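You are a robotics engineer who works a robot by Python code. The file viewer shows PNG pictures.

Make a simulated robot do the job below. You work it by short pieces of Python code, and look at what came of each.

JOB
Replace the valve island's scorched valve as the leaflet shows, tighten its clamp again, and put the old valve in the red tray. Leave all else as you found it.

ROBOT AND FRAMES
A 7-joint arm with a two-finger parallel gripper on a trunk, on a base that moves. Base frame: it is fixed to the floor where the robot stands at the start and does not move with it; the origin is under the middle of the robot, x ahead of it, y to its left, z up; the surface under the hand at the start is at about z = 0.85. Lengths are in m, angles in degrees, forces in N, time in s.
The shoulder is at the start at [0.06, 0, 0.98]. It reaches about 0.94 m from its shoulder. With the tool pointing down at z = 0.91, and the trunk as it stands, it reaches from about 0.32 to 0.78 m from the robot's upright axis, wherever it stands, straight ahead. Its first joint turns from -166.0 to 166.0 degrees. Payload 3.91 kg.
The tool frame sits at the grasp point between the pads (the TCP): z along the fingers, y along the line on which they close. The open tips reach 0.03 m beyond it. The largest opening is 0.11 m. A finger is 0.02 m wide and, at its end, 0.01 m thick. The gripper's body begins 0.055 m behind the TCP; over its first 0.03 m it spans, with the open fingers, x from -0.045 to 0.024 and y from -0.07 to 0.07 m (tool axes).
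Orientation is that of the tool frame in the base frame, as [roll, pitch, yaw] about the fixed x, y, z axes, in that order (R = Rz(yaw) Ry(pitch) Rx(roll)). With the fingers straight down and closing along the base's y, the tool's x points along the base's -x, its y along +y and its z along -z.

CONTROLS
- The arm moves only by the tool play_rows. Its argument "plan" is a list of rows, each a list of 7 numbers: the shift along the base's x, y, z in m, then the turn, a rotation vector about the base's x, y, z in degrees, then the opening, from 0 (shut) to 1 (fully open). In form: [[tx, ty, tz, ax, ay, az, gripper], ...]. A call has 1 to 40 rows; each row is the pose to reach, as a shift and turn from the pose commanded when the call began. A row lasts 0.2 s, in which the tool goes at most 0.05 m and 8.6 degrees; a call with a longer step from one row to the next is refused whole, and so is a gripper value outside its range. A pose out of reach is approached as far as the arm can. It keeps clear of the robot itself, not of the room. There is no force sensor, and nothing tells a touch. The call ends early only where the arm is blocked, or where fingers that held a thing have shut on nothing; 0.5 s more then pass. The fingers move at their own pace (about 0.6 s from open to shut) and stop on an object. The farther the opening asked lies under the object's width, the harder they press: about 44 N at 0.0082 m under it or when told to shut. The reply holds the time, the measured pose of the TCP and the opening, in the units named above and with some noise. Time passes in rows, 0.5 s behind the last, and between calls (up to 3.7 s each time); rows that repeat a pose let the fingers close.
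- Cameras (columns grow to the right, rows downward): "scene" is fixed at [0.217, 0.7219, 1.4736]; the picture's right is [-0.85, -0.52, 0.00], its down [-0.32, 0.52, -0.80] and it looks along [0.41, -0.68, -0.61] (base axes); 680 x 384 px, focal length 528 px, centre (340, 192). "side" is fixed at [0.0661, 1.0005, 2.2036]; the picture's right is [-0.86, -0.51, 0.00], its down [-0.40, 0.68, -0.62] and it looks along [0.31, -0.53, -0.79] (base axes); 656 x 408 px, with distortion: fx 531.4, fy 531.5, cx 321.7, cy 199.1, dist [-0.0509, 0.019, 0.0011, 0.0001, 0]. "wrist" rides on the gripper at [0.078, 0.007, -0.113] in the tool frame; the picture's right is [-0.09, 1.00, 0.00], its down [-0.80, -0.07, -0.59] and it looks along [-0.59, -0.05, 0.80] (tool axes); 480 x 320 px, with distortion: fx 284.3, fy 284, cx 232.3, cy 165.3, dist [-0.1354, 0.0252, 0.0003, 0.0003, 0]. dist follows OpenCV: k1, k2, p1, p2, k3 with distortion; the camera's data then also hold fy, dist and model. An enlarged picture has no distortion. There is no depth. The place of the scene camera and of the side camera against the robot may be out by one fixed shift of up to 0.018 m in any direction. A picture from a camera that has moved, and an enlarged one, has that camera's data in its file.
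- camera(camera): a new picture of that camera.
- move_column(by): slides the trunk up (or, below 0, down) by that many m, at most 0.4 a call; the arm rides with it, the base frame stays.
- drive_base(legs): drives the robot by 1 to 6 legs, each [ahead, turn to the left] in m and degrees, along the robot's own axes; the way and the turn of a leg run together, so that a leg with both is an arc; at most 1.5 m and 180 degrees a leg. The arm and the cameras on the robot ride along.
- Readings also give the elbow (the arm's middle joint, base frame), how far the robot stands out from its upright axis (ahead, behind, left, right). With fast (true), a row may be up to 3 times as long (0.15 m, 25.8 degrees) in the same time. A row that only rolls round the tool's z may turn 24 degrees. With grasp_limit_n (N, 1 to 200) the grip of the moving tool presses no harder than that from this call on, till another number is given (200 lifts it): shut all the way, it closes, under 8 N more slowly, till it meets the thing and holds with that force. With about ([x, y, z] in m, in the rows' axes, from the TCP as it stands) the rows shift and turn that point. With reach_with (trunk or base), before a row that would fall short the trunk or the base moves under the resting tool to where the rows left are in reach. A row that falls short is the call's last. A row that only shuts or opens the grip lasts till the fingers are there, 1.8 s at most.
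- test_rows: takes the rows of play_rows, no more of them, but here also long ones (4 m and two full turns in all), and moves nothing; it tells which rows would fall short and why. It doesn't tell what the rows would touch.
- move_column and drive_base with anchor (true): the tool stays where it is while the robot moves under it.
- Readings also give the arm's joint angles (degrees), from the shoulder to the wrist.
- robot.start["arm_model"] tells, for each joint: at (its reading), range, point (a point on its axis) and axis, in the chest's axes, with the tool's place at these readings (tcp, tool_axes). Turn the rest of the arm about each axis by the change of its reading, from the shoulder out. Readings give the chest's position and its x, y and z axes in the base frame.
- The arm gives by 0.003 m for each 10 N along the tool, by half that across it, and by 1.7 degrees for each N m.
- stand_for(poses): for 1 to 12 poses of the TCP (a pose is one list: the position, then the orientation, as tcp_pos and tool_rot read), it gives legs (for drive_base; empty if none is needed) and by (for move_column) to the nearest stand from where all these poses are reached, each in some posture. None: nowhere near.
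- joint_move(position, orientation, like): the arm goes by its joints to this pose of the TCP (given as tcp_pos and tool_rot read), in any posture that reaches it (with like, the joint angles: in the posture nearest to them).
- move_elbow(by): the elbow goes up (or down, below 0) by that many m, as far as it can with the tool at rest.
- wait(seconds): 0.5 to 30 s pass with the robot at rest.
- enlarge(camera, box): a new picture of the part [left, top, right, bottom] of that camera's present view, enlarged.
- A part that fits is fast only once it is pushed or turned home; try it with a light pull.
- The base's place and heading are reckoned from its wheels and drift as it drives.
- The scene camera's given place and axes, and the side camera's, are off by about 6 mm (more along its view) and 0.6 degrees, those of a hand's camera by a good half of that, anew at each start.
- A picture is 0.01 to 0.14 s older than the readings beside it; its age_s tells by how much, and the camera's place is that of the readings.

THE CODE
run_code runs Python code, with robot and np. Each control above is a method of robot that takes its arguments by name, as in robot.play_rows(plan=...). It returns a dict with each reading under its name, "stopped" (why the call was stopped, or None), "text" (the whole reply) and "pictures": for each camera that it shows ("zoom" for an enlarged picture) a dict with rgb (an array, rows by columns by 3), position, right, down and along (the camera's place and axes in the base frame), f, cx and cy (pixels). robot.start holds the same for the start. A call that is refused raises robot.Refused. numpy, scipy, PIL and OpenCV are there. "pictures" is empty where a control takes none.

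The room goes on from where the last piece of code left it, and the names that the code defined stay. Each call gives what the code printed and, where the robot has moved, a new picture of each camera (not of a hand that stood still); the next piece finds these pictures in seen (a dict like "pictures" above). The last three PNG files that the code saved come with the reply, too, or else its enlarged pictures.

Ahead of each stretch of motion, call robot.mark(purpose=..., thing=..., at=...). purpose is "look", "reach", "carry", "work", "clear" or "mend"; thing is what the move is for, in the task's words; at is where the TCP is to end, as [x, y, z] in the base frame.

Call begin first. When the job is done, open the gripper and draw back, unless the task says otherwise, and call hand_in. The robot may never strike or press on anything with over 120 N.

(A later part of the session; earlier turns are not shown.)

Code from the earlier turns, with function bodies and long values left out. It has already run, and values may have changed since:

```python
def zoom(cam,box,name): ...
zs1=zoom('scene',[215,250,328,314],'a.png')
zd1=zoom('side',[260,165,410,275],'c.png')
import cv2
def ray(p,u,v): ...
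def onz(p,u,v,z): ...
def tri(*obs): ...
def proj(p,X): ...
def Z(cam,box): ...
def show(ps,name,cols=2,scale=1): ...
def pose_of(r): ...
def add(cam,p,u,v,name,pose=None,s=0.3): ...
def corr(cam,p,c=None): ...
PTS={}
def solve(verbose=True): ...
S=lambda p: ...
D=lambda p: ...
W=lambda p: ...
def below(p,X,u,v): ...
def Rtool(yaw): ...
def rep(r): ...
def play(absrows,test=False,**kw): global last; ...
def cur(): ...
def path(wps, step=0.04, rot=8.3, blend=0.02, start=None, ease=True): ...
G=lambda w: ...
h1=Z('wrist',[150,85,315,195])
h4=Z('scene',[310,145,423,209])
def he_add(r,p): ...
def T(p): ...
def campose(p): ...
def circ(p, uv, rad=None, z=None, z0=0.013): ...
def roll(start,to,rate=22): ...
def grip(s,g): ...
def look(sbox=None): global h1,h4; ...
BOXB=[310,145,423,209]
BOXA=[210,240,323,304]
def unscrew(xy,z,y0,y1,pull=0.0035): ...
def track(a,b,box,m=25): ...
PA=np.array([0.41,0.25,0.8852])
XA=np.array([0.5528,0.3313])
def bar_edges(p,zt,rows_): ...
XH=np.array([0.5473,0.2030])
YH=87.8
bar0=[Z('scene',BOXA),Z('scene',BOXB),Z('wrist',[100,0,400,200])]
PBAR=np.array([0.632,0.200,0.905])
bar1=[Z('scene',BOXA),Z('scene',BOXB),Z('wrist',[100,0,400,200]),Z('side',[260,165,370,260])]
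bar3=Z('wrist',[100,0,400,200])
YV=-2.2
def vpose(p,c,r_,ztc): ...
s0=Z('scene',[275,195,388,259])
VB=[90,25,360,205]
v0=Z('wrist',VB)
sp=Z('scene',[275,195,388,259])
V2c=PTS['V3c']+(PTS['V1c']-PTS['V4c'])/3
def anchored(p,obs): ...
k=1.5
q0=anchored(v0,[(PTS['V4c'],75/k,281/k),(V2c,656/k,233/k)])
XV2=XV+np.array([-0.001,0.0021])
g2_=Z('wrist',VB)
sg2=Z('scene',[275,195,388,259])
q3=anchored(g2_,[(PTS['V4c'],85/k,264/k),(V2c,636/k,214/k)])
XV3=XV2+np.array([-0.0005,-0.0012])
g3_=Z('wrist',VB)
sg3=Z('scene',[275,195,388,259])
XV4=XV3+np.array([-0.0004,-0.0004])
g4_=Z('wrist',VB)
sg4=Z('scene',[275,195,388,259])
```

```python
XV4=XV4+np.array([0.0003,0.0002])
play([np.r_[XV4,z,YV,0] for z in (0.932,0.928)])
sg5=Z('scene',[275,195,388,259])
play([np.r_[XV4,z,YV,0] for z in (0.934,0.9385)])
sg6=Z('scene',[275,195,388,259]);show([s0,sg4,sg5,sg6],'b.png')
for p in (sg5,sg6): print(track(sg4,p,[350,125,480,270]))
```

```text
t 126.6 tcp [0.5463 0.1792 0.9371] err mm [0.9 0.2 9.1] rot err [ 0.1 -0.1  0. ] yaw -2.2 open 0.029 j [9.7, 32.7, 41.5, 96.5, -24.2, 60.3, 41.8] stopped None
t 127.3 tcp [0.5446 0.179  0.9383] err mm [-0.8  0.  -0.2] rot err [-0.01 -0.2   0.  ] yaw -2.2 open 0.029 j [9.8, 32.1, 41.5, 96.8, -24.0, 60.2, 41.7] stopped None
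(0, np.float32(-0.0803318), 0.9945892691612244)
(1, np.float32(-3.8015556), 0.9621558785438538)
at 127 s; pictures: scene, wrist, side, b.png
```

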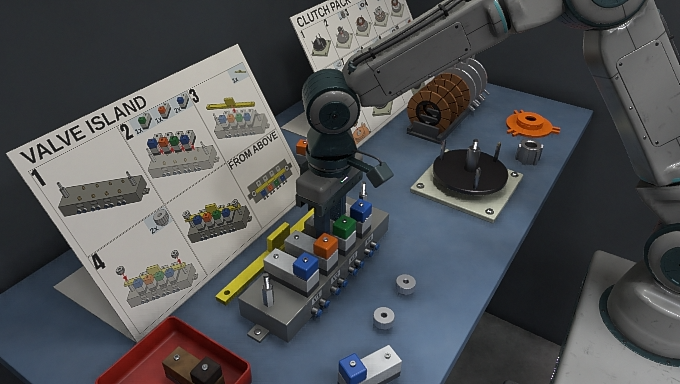

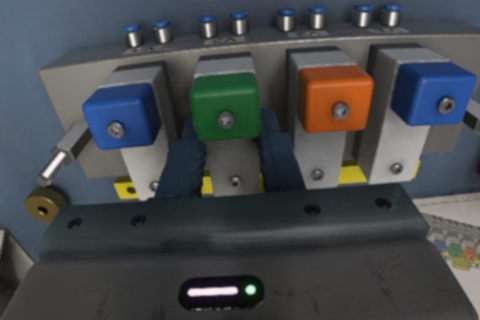

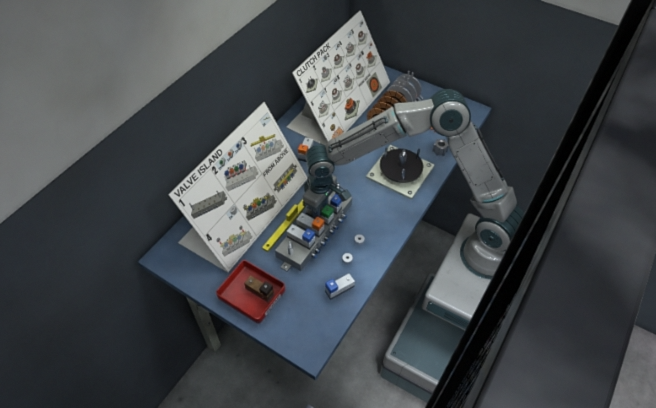

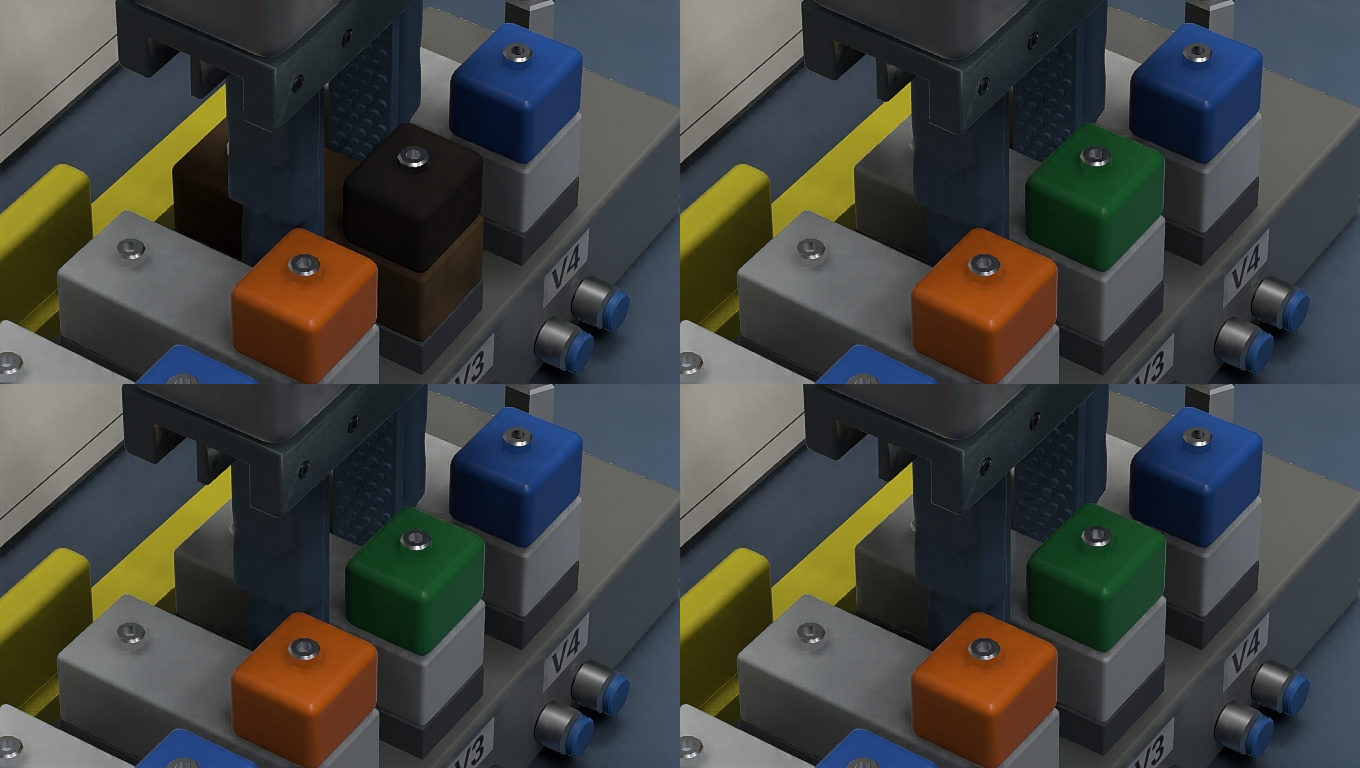

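```python
play([np.r_[XV4,0.9345,YV,0]])
robot.mark(purpose='clear',thing='new green valve',at=[*XV4.tolist(),0.937])
play([np.r_[XV4,0.936,YV,G(.038)]])
robot.mark(purpose='reach',thing='clamp bar',at=PBAR.tolist())
rows=path([[*XV4,0.975,YV,G(.038)],[*XV4,1.012,4,G(.038)],[*PBAR[:2],1.0,76,G(.03)],[*PBAR[:2],0.955,YH,G(.028)],[*PBAR,YH,G(.028)]],step=0.028,blend=0.025)
print(np.array(rows))
play(rows)
bar4=Z('wrist',[100,0,400,200]);show([bar3,bar4],'a.png',scale=1.5)
sg7=Z('scene',[275,195,388,259]);show([sg7],'b.png',scale=2);print(track(sg4,sg7,[350,125,480,270]))
```

```text
t 127.7 tcp [0.5461 0.1791 0.937 ] err mm [0.7 0.1 2.5] rot err [ 0. -0.  0.] yaw -2.2 open 0.029 j [9.6, 32.4, 41.4, 96.7, -24.1, 60.2, 41.7] stopped None
t 128.5 tcp [0.5467 0.1797 0.9357] err mm [ 1.3  0.7 -0.3] rot err [ 0.1 -0.   0. ] yaw -2.2 open 0.0383 j [9.6, 32.4, 41.3, 96.8, -24.1, 60.0, 41.7] stopped None
[[ 0.5454  0.179   0.9495 -2.2     0.3455]
 [ 0.5454  0.179   0.9764 -1.2833  0.3455]
 [ 0.547   0.1794  1.0014  3.5763  0.3441]
 [ 0.555   0.1813  1.0081 11.5614  0.3374]
 [ 0.5642  0.1835  1.0091 19.5466  0.3297]
 [ 0.5737  0.1859  1.0081 27.5318  0.3217]
 [ 0.5833  0.1882  1.0067 35.517   0.3136]
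 [ 0.5929  0.1905  1.0054 43.5022  0.3056]
 [ 0.6025  0.1929  1.0041 51.4874  0.2975]
 [ 0.6121  0.1952  1.0026 59.4726  0.2894]
 [ 0.621   0.1973  0.9991 67.4577  0.281 ]
 [ 0.6286  0.1992  0.9917 75.4429  0.2721]
 [ 0.632   0.2     0.9723 83.1568  0.2617]
 [ 0.632   0.2     0.9454 87.2094  0.2555]
 [ 0.632   0.2     0.9185 87.8     0.2545]
 [ 0.632   0.2     0.905  87.8     0.2545]]
t 132.2 tcp [0.6313 0.2002 0.9048] err mm [-0.7  0.2 -0.2] rot err [0.11 0.3  0.2 ] yaw 87.8 open 0.0289 j [11.1, 53.5, 55.8, 76.6, -43.9, 72.6, -41.5] stopped None
(1, np.float32(-0.8304024), 0.8256121873855591)
at 132 s; pictures: scene, wrist, side, a.png, b.png
```

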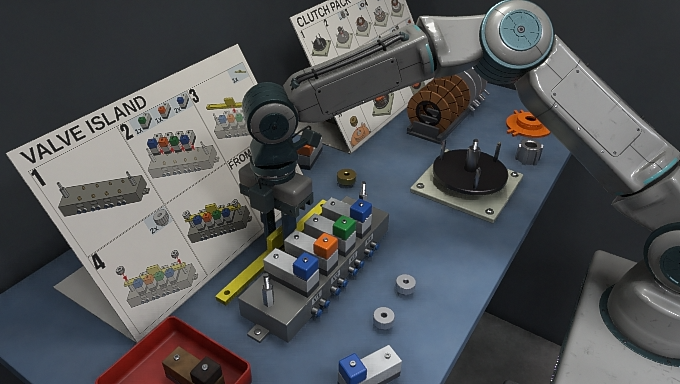

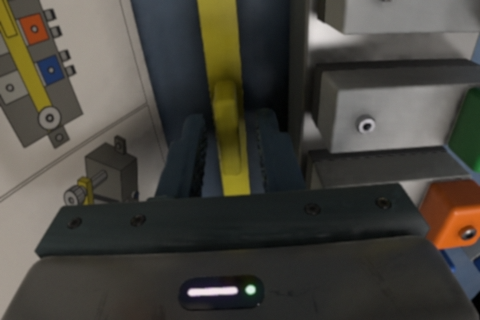

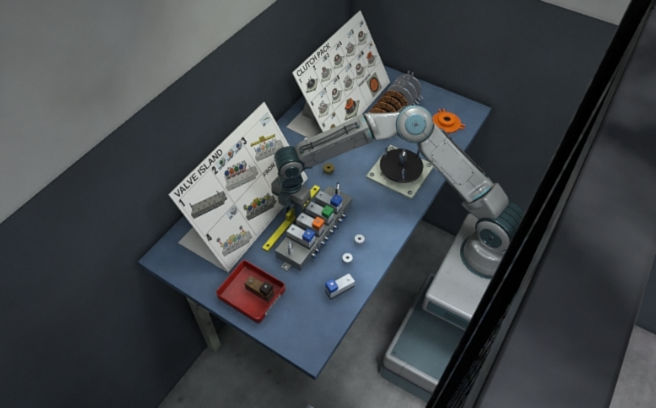

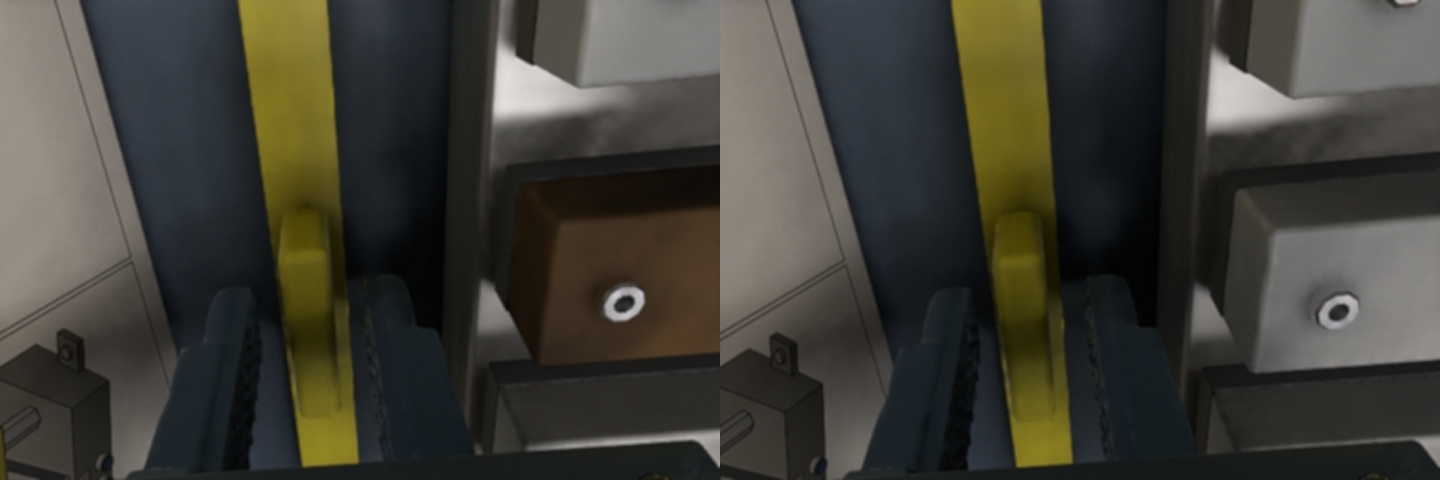

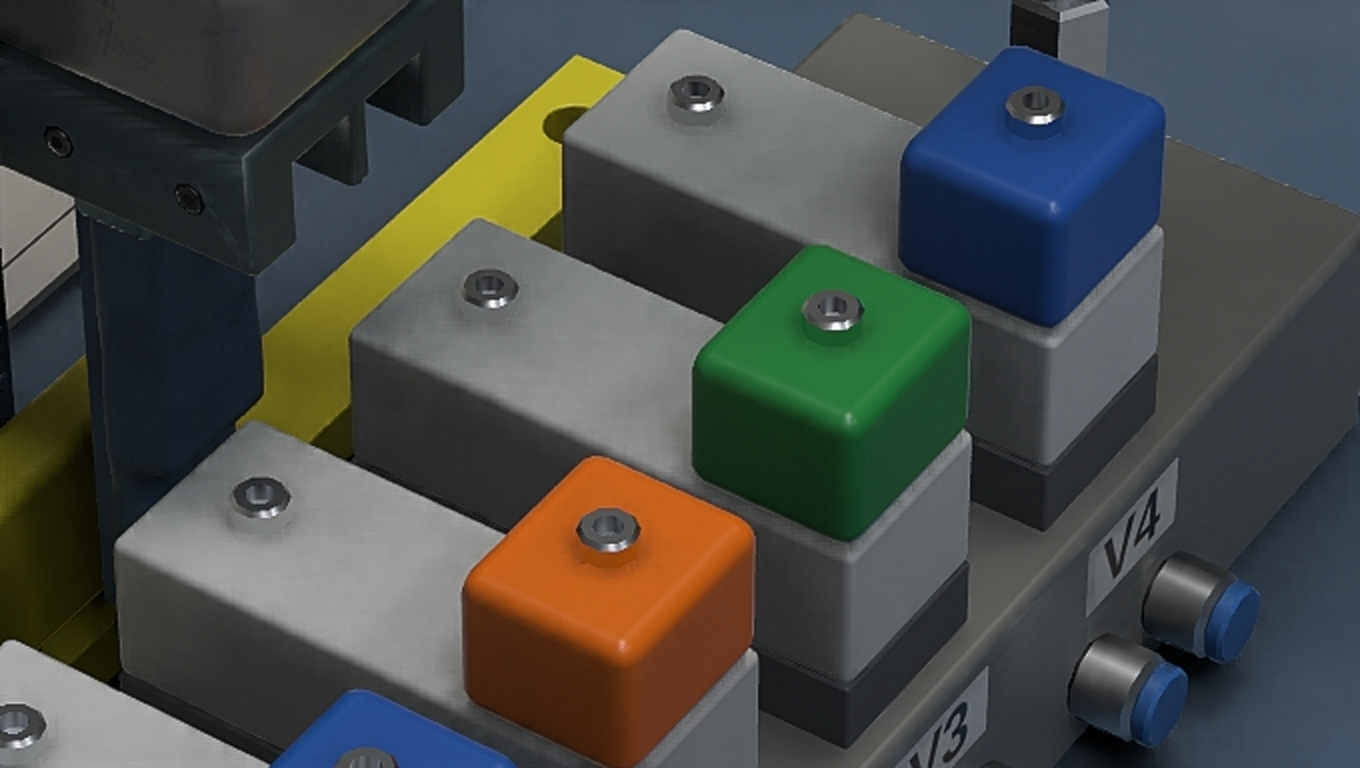

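```python
pb=PBAR+np.array([0.001,0.0003,0])
play([np.r_[pb,YH,G(.02)],np.r_[pb,YH,0]])
robot.mark(purpose='carry',thing='clamp bar',at=[*XH.tolist(),0.979])
rows=path([[*pb[:2],1.025,YH,0],[*XH,1.025,YH,0],[*XH,1.009,YH,0]],step=0.025,blend=0.03)
play(rows)
bar5=[Z('scene',BOXA),Z('scene',BOXB),Z('wrist',[100,0,400,200]),Z('side',[260,165,370,260])]
show([bar1[0],bar1[1],bar5[0],bar5[1]],'a.png');show([bar1[2],bar5[2]],'b.png',scale=1.5);show([bar1[3],bar5[3]],'c.png')
def track2(a,b,box,m=14):
    l,t,r_,bt=box;g=lambda p:cv2.cvtColor(p['rgb'],cv2.COLOR_RGB2GRAY).astype(np.float32)
    M=cv2.matchTemplate(g(b)[t-m:bt+m,l-m:r_+m],g(a)[t:bt,l:r_],cv2.TM_CCOEFF_NORMED)
    _,sc,_,(x,y)=cv2.minMaxLoc(M);dy=dx=0
    if 0<y<M.shape[0]-1: dy=.5*(M[y-1,x]-M[y+1,x])/(M[y-1,x]-2*M[y,x]+M[y+1,x])
    if 0<x<M.shape[1]-1: dx=.5*(M[y,x-1]-M[y,x+1])/(M[y,x-1]-2*M[y,x]+M[y,x+1])
    return np.array([x+dx-m,y+dy-m,sc])
print(track2(bar1[0],bar5[0],[305,142,360,182]),track2(bar1[1],bar5[1],[303,162,351,195]))
```

```text
t 133.3 tcp [0.6328 0.2007 0.9056] err mm [-0.2  0.4  0.6] rot err [0.11 0.3  0.2 ] yaw 87.8 open 0.0112 j [10.9, 53.6, 55.7, 76.2, -43.9, 72.7, -41.6] stopped None
t 135.9 tcp [0.5474 0.2048 1.0094] err mm [0.1 1.8 0.4] rot err [0.  0.1 0. ] yaw 87.8 open 0.0112 j [18.5, 38.2, 64.3, 88.0, -34.9, 76.1, -38.3] stopped None
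[-1.6312 -0.9297  0.9898] [-1.3459 -1.6374  0.9776]
at 136 s; pictures: scene, wrist, side, a.png, b.png, c.png
```

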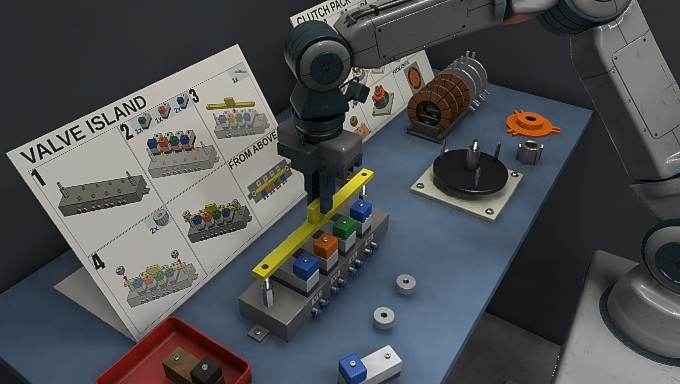

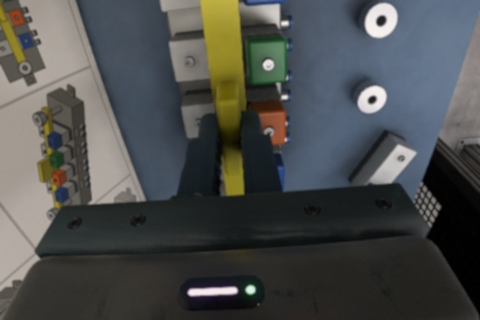

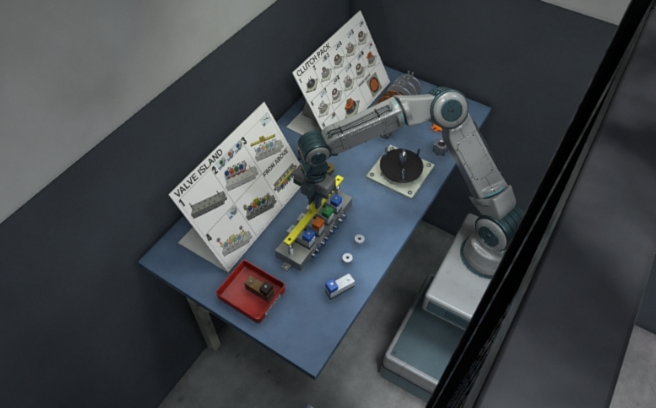

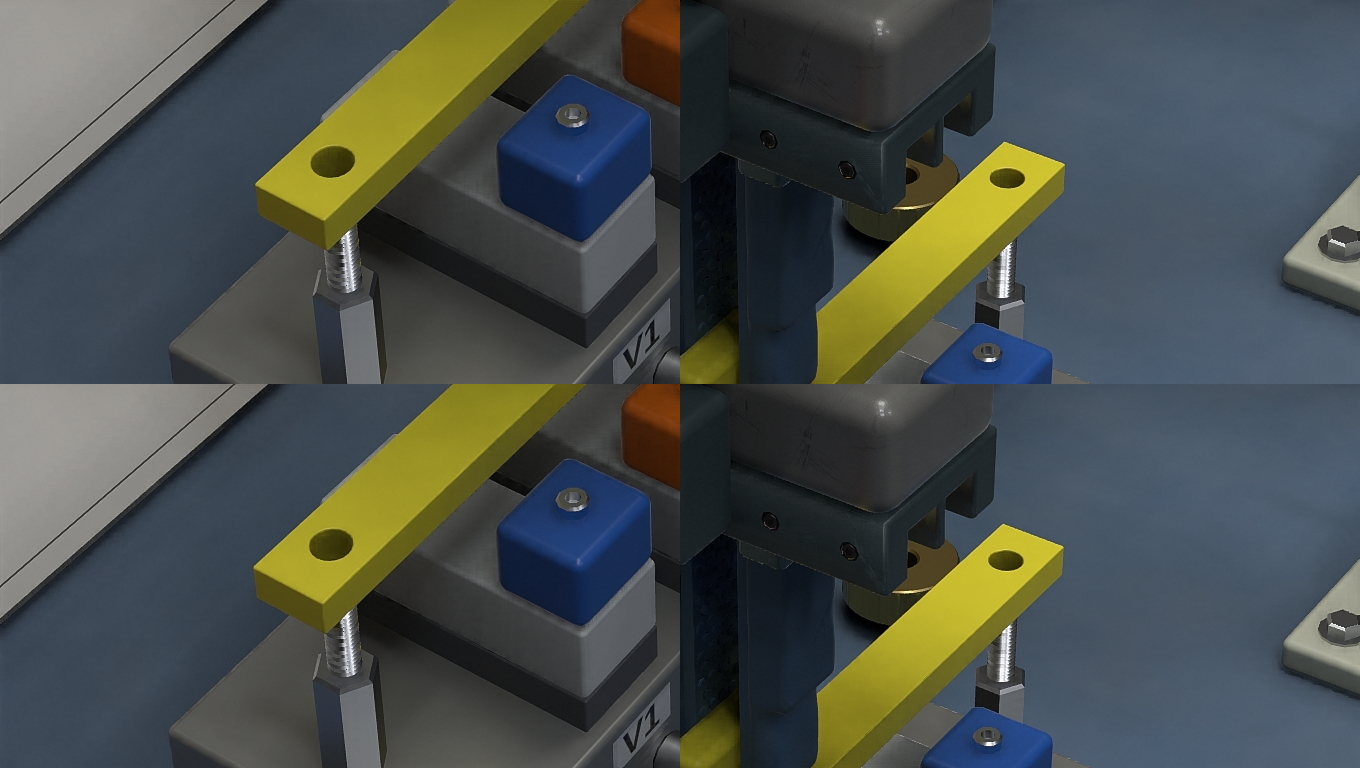

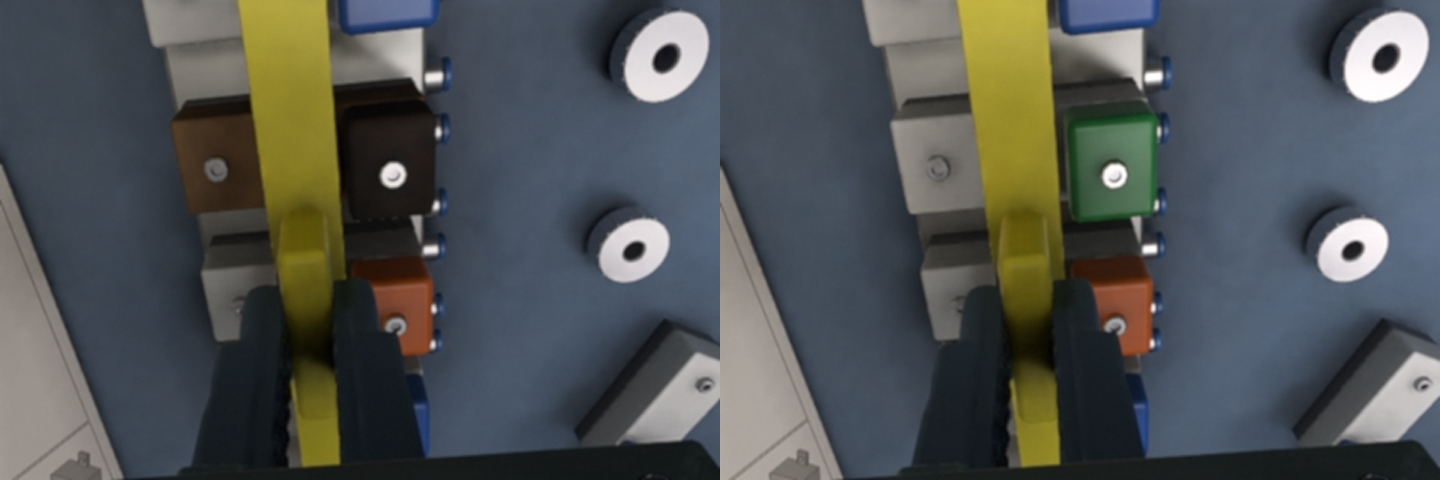

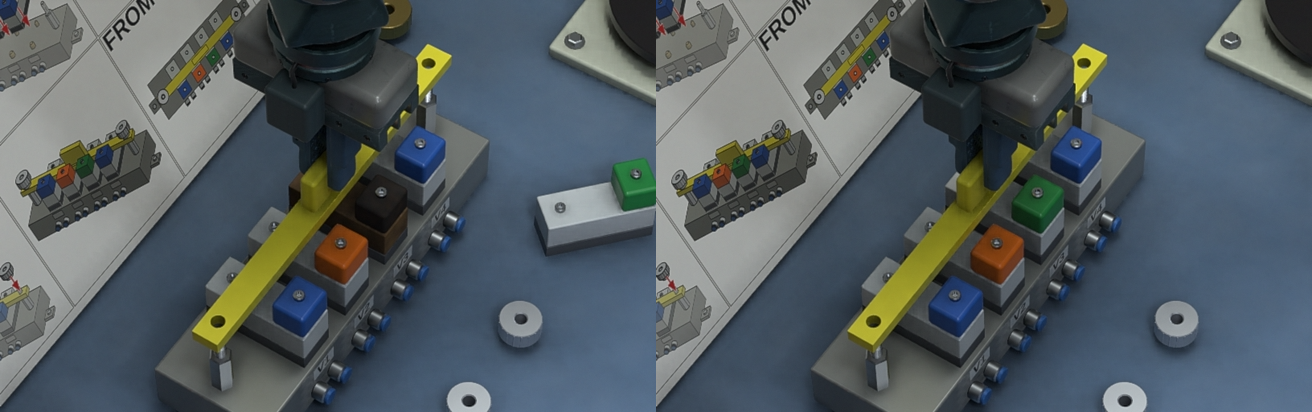

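```python
print(onz(S(bar5[0]),331,161,0.9638)-onz(S(bar0[0]),340.5,252,0.9335),onz(S(bar5[1]),326,176.5,0.9638)-onz(S(bar0[1]),320.5,263,0.9335))
XH2=XH+np.array([-0.0005,-0.0001])
play([np.r_[XH2,z,YH,0] for z in (1.007,1.004,1.001,0.997)])
e=last['tcp_pos'][2]-0.997
bar6=[Z('scene',BOXA),Z('scene',BOXB)]
show(bar6,'a.png')
dA=track2(bar5[0],bar6[0],[255,180,335,235],m=45);dB=track2(bar5[1],bar6[1],[345,150,390,195],m=45);print(dA,dB)
if e<0.003 and dA[1]>29 and dB[1]>29:
    play([np.r_[XH2,z,YH,0] for z in (0.992,0.986,0.981,0.9775)])
    bar7=[Z('scene',BOXA),Z('scene',BOXB)];show(bar0[:2]+bar7,'b.png')
```

```text
[-0.0007  0.0007  0.0303] [-0.0005  0.0003  0.0303]
t 137.1 tcp [0.5471 0.2029 0.9972] err mm [ 0.3 -0.   0.2] rot err [0.  0.1 0. ] yaw 87.8 open 0.0112 j [18.6, 38.6, 63.7, 89.4, -35.3, 74.5, -38.0] stopped None
[10.8572 32.9909  0.9832] [ 2.1898 31.7812  0.9893]
t 138.2 tcp [0.5473 0.2036 0.9785] err mm [0.5 0.7 1. ] rot err [0.  0.1 0. ] yaw 87.8 open 0.0112 j [18.2, 39.6, 62.6, 91.1, -36.3, 72.1, -37.2] stopped None
at 138 s; pictures: scene, wrist, side, a.png, b.png
```

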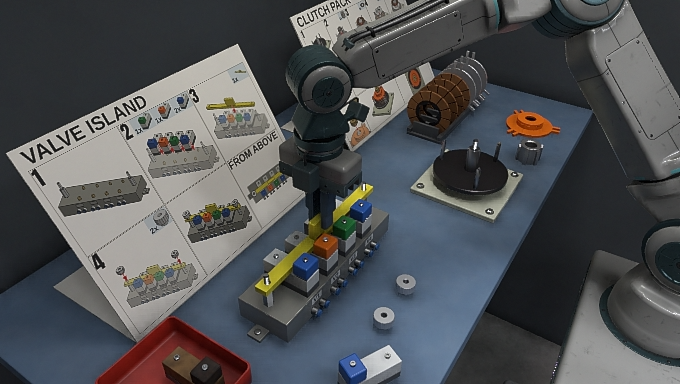

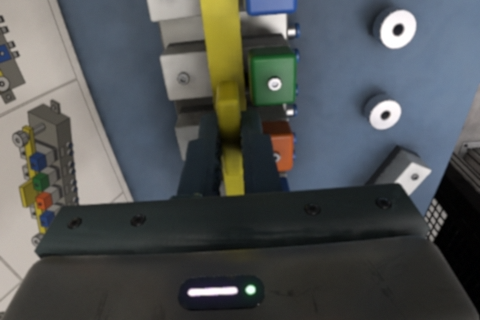

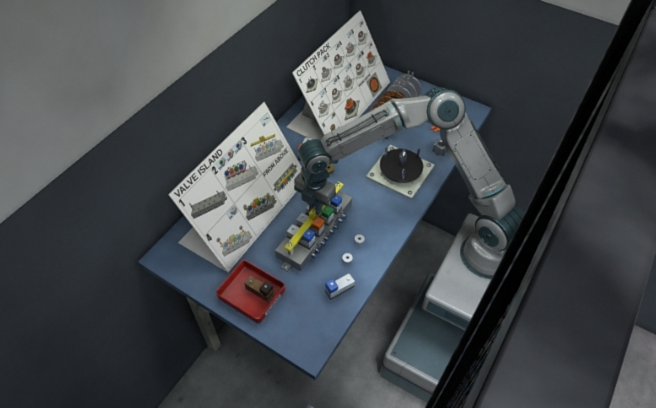

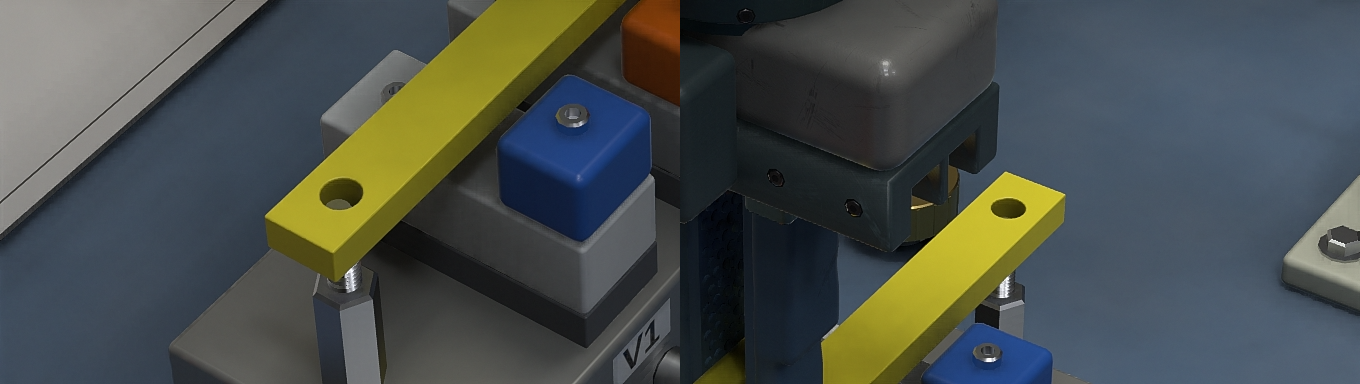

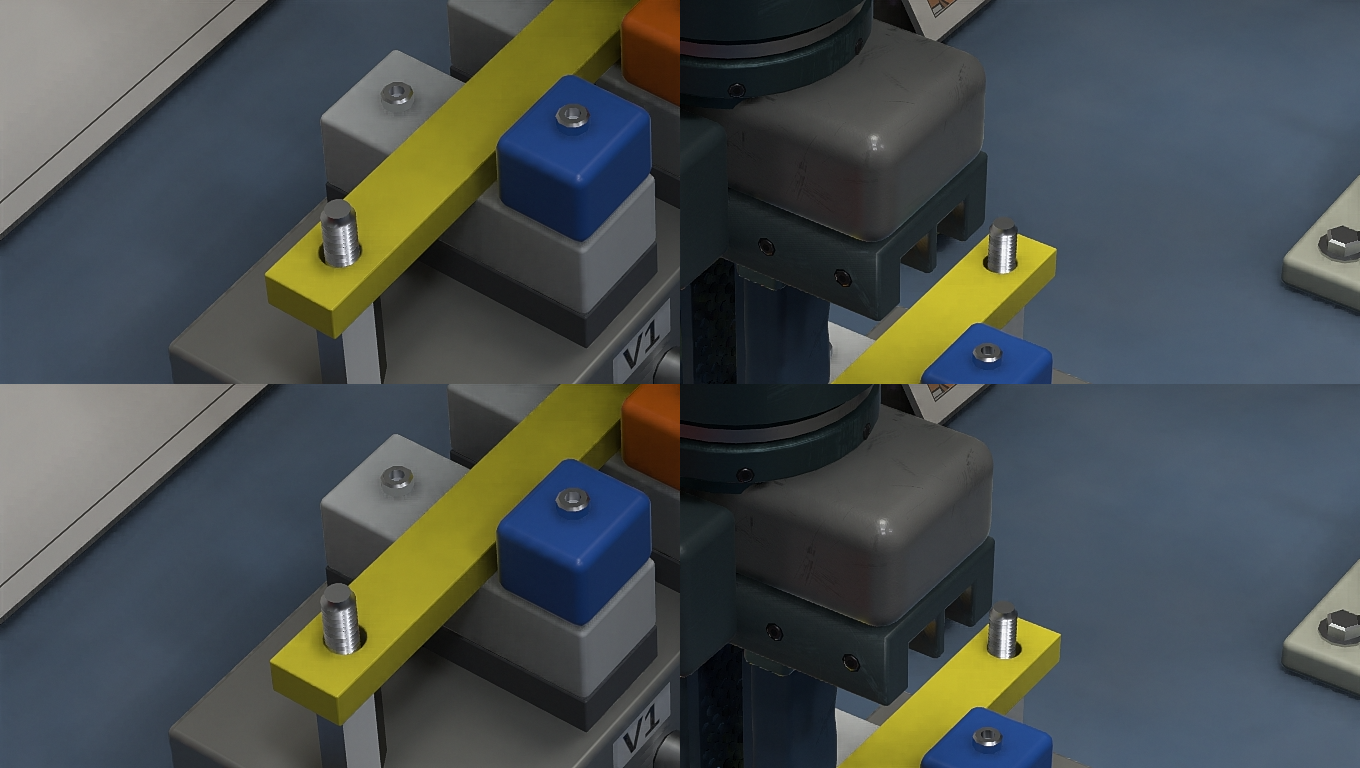

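```python
XH3=XH2+np.array([0.0009,0])
robot.mark(purpose='clear',thing='clamp bar',at=[*XH3.tolist(),0.979])
play([np.r_[XH3,0.9785,YH,0],np.r_[XH3,0.9785,YH,G(.026)]])
robot.mark(purpose='reach',thing='clamp nut beside V1',at=PA.tolist())
rows=path([[*XH3,1.035,YH+3,G(.03)],[0.44,0.24,1.01,113,G(.044)],[*PA[:2],0.96,120,G(.044)],[*PA[:2],0.90,120,G(.044)]],step=0.033,blend=0.03)
rows+=[np.r_[PA[:2],0.891,120,G(.044)],np.r_[PA,120,G(.044)]]
play(rows);look(BOXA)
print(onz(T(h1),472/2,330/2,0.013))
```

```text
t 139.7 tcp [0.5485 0.2038 0.9787] err mm [0.8 0.9 0.2] rot err [0. 0. 0.] yaw 87.8 open 0.0261 j [18.0, 39.6, 62.5, 90.8, -36.3, 72.2, -37.2] stopped None
t 142.6 tcp [0.4099 0.2507 0.8846] err mm [-0.1  0.7 -0.6] rot err [ 0.17  0.1  -0.1 ] yaw 120.0 open 0.0441 j [16.3, 38.4, 67.6, 117.5, -44.4, 55.1, -44.7] stopped None
cam tcp [0.4087 0.2504 0.8856] err mm [-1.3  0.4  0.4] rot [ 0.05 -0.   -0.18]
[-0.0002 -0.0005  0.013 ]
at 143 s; pictures: scene, wrist, side, a.png, c.png
```

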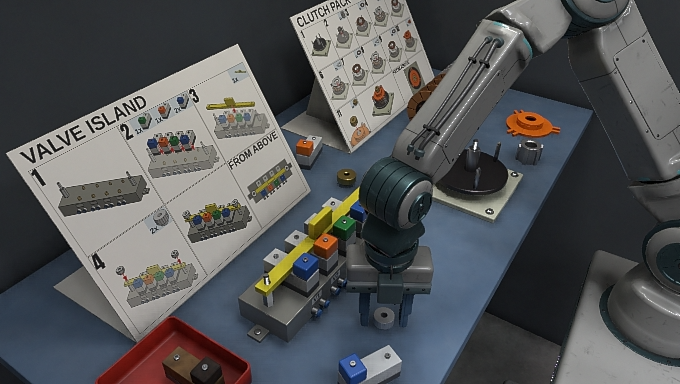

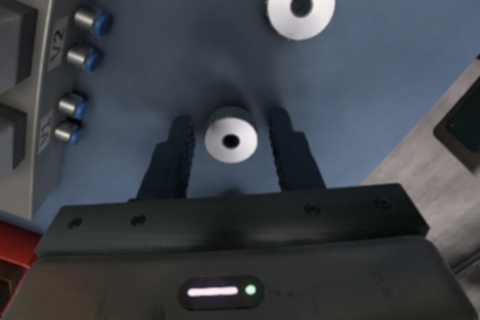

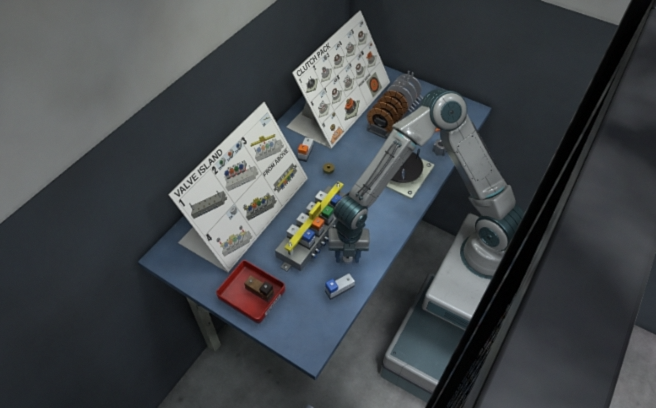

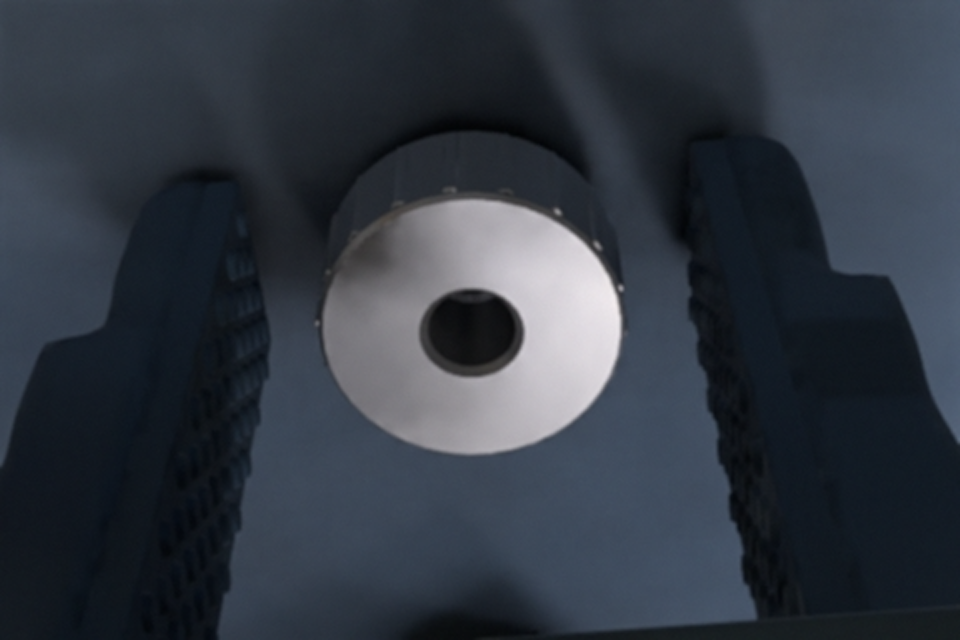

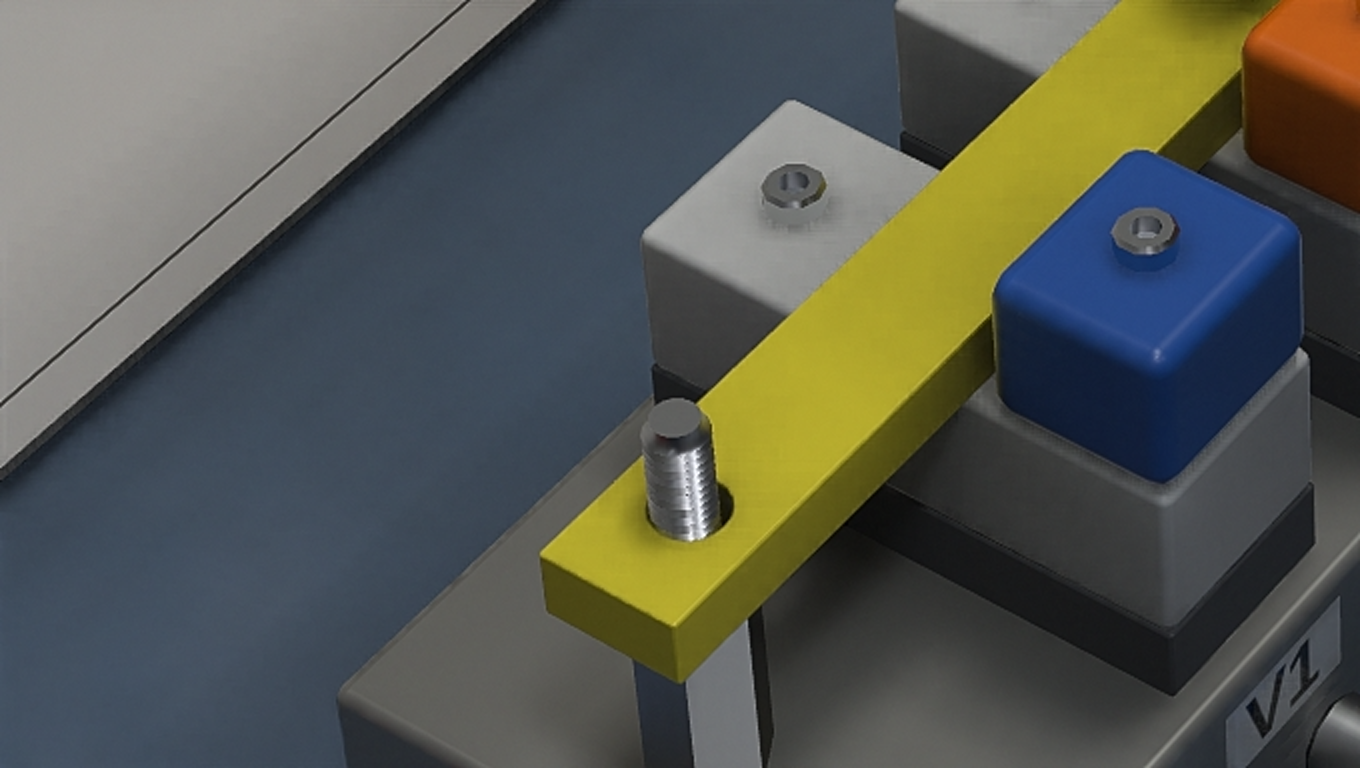

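```python
play(grip(cur(),0))
robot.mark(purpose='carry',thing='clamp nut beside V1',at=[*XA.tolist(),0.974])
xa=XA+np.array([-0.0003,-0.0003])
rows=path([[*PA[:2],0.985,130,0],[0.46,0.28,1.02,148,0],[*xa,1.02,171,0],[*xa,0.995,171,0]],step=0.03,blend=0.025)+[np.r_[xa,0.9865,171,0]]
play(rows);look(BOXA)
wn=Z('wrist',[120,10,405,200]);show([wn],'b.png',scale=2)
```

```text
t 143.1 tcp [0.4101 0.2508 0.8845] err mm [ 0.1  0.8 -0.7] rot err [ 0.17  0.1  -0.1 ] yaw 120.0 open 0.0287 j [16.3, 38.5, 67.5, 117.4, -44.4, 55.1, -44.7] stopped None
t 145.9 tcp [0.5508 0.3309 0.9856] err mm [-1.7 -0.1 -0.9] rot err [ 0.1  -0.02 -0.1 ] yaw 171.0 open 0.0287 j [2.3, 55.1, 74.2, 74.0, -52.3, 86.7, -105.3] stopped None
cam tcp [0.5511 0.3313 0.9866] err mm [-1.4  0.3  0.1] rot [ 0.03 -0.08 -0.19]
at 146 s; pictures: scene, wrist, side, a.png, c.png, b.png
```

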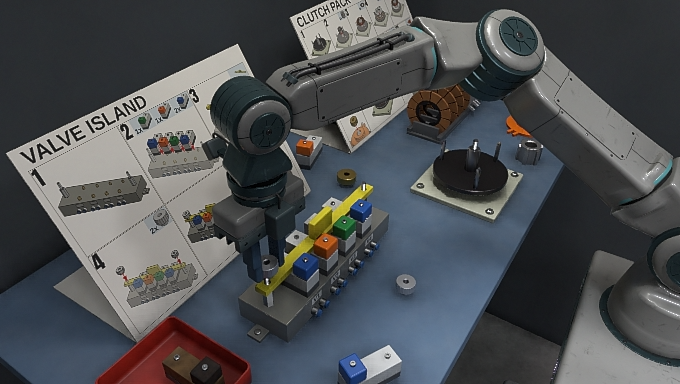

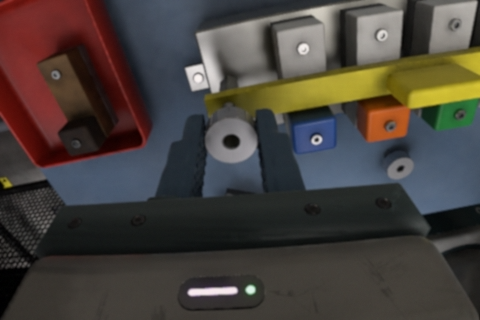

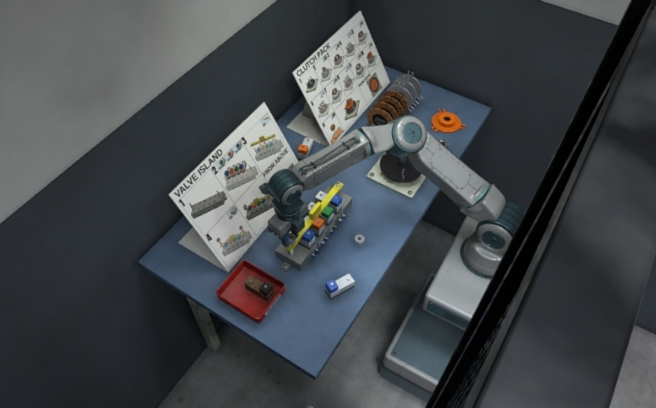

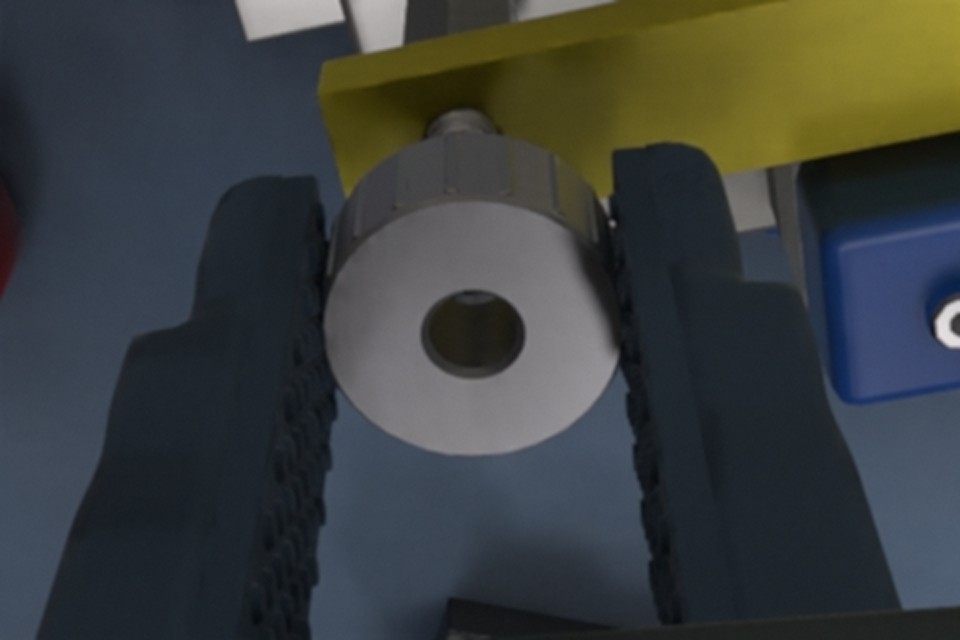

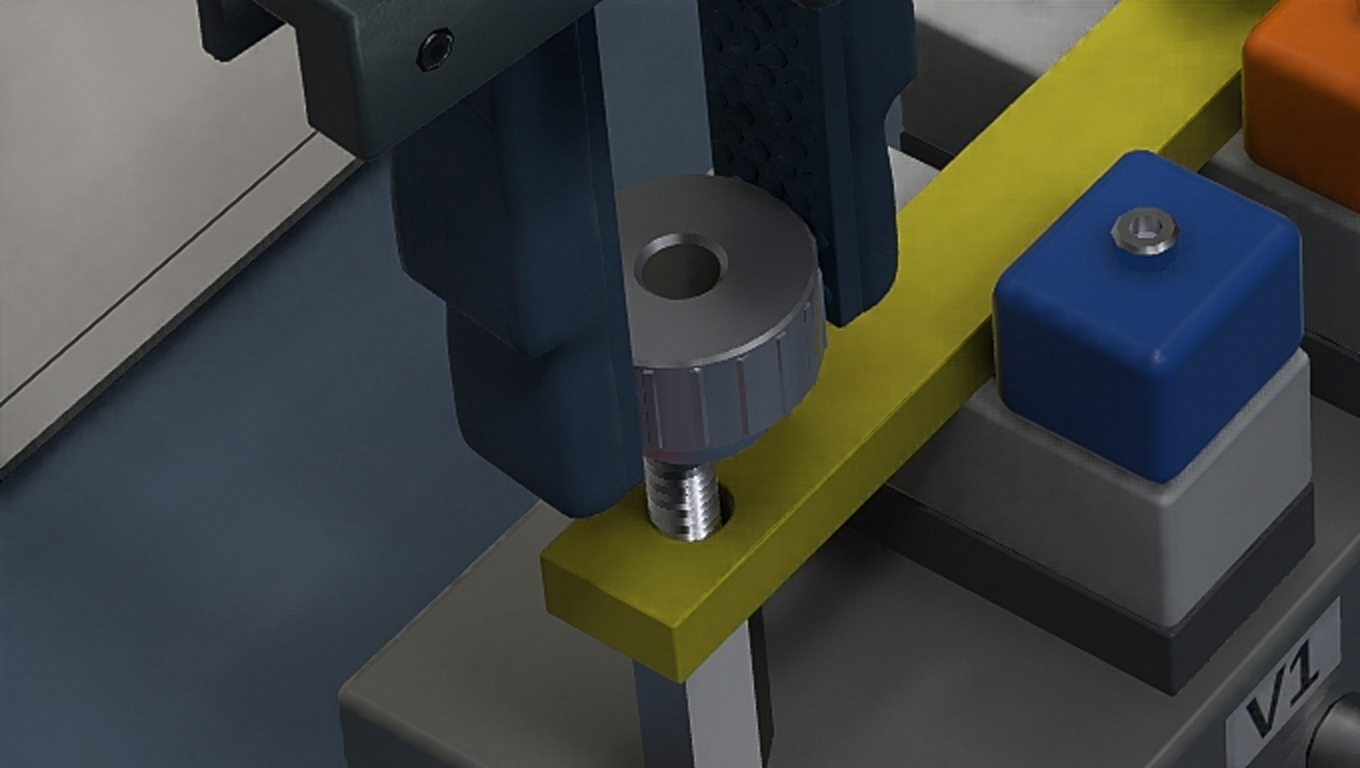

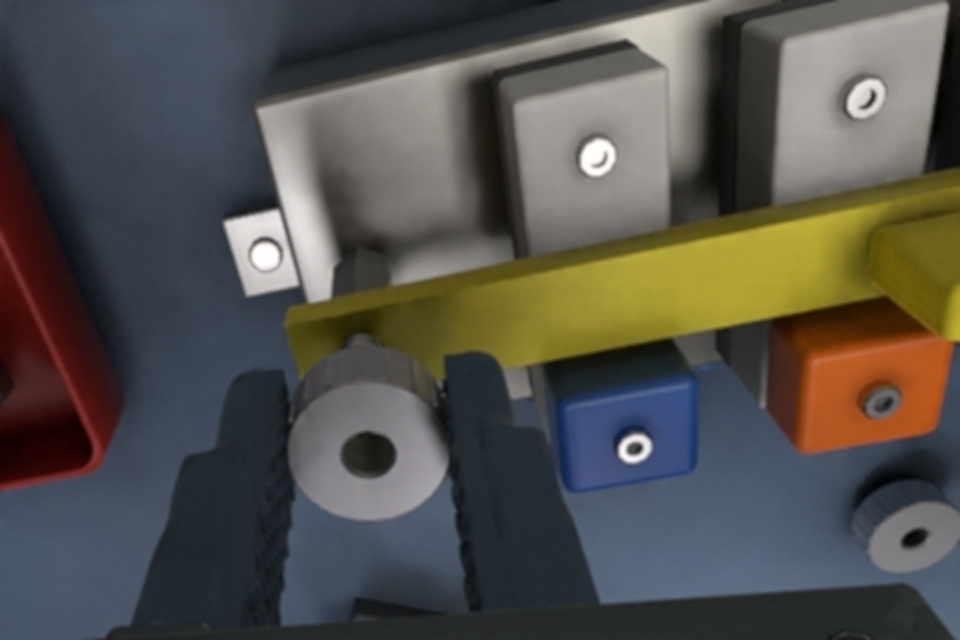

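```python
axA=onz(S(zs1),304,123,0.9556);print('axis',axA,'stud top',below(S(h4),axA,678/2,417/2))
for zz in (0.972,0.973,0.974): print(zz,onz(S(h4),681/2,265/2,zz)-axA)
t,R=campose(h1)
n=onz(T(h1),473/2,335/2,0.0128)
for dz in (0.0165,0.0175,0.0185):
    s_=onz(T(h1),461/2,110/2,0.0128+0.022+dz)-[0.004,0,0];print(dz,'nut-stud',R@(n-s_))
sd=Z('side',[265,215,325,253]);show([sd],'a.png',scale=2);print(proj(D(sd),[onz(D(zd1),158,282,0.9556)+[0,0,0.0175]])*2)
```

```text
axis [0.5521 0.3313 0.9556] stud top [0.5517 0.3309 0.9473]
0.972 [-0.0026 -0.0009  0.0164]
0.973 [-0.0033 -0.0002  0.0174]
0.974 [-0.0039  0.0006  0.0184]
0.0165 nut-stud [-0.002  -0.0004  0.0385]
0.0175 nut-stud [-0.0015 -0.0005  0.0395]
0.0185 nut-stud [-0.0011 -0.0006  0.0405]
[[532.8139 474.7238]]
at 146 s; pictures: a.png
```

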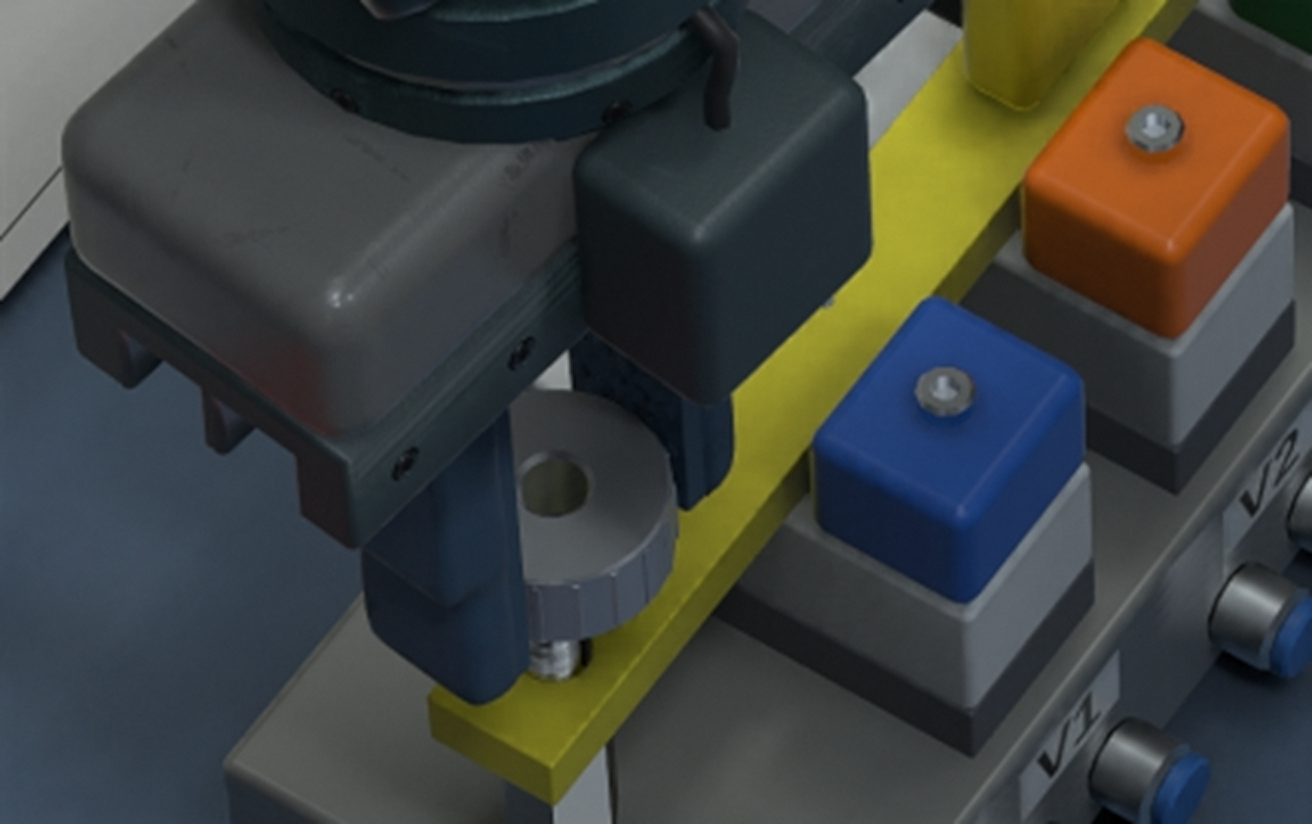

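```python
prev=h4
xa=xa+np.array([0.0020,0.0005])
play([np.r_[xa,0.9855,171,0]]);look(BOXA)
d=track2(prev,h4,[320,110,370,155],m=22);print(d)
for zz in (0.9705,0.9715,0.9725): print(zz,onz(S(h4),681/2+d[0],265/2+d[1],zz)-axA)
```

```text
t 146.4 tcp [0.5532 0.3325 0.9855] err mm [-1.3  1.   0. ] rot err [ 0.1  -0.02 -0.1 ] yaw 171.0 open 0.0287 j [2.0, 55.4, 74.0, 73.4, -52.4, 86.7, -105.5] stopped None
cam tcp [0.5527 0.3322 0.9852] err mm [-1.8  0.7 -0.3] rot [ 0.    0.14 -0.22]
[-8.9327  5.2061  0.9664]
0.9705 [-0.0009  0.0002  0.0149]
0.9715 [-0.0016  0.001   0.0159]
0.9725 [-0.0022  0.0018  0.0169]
at 146 s; pictures: scene, wrist, side, a.png, c.png
```

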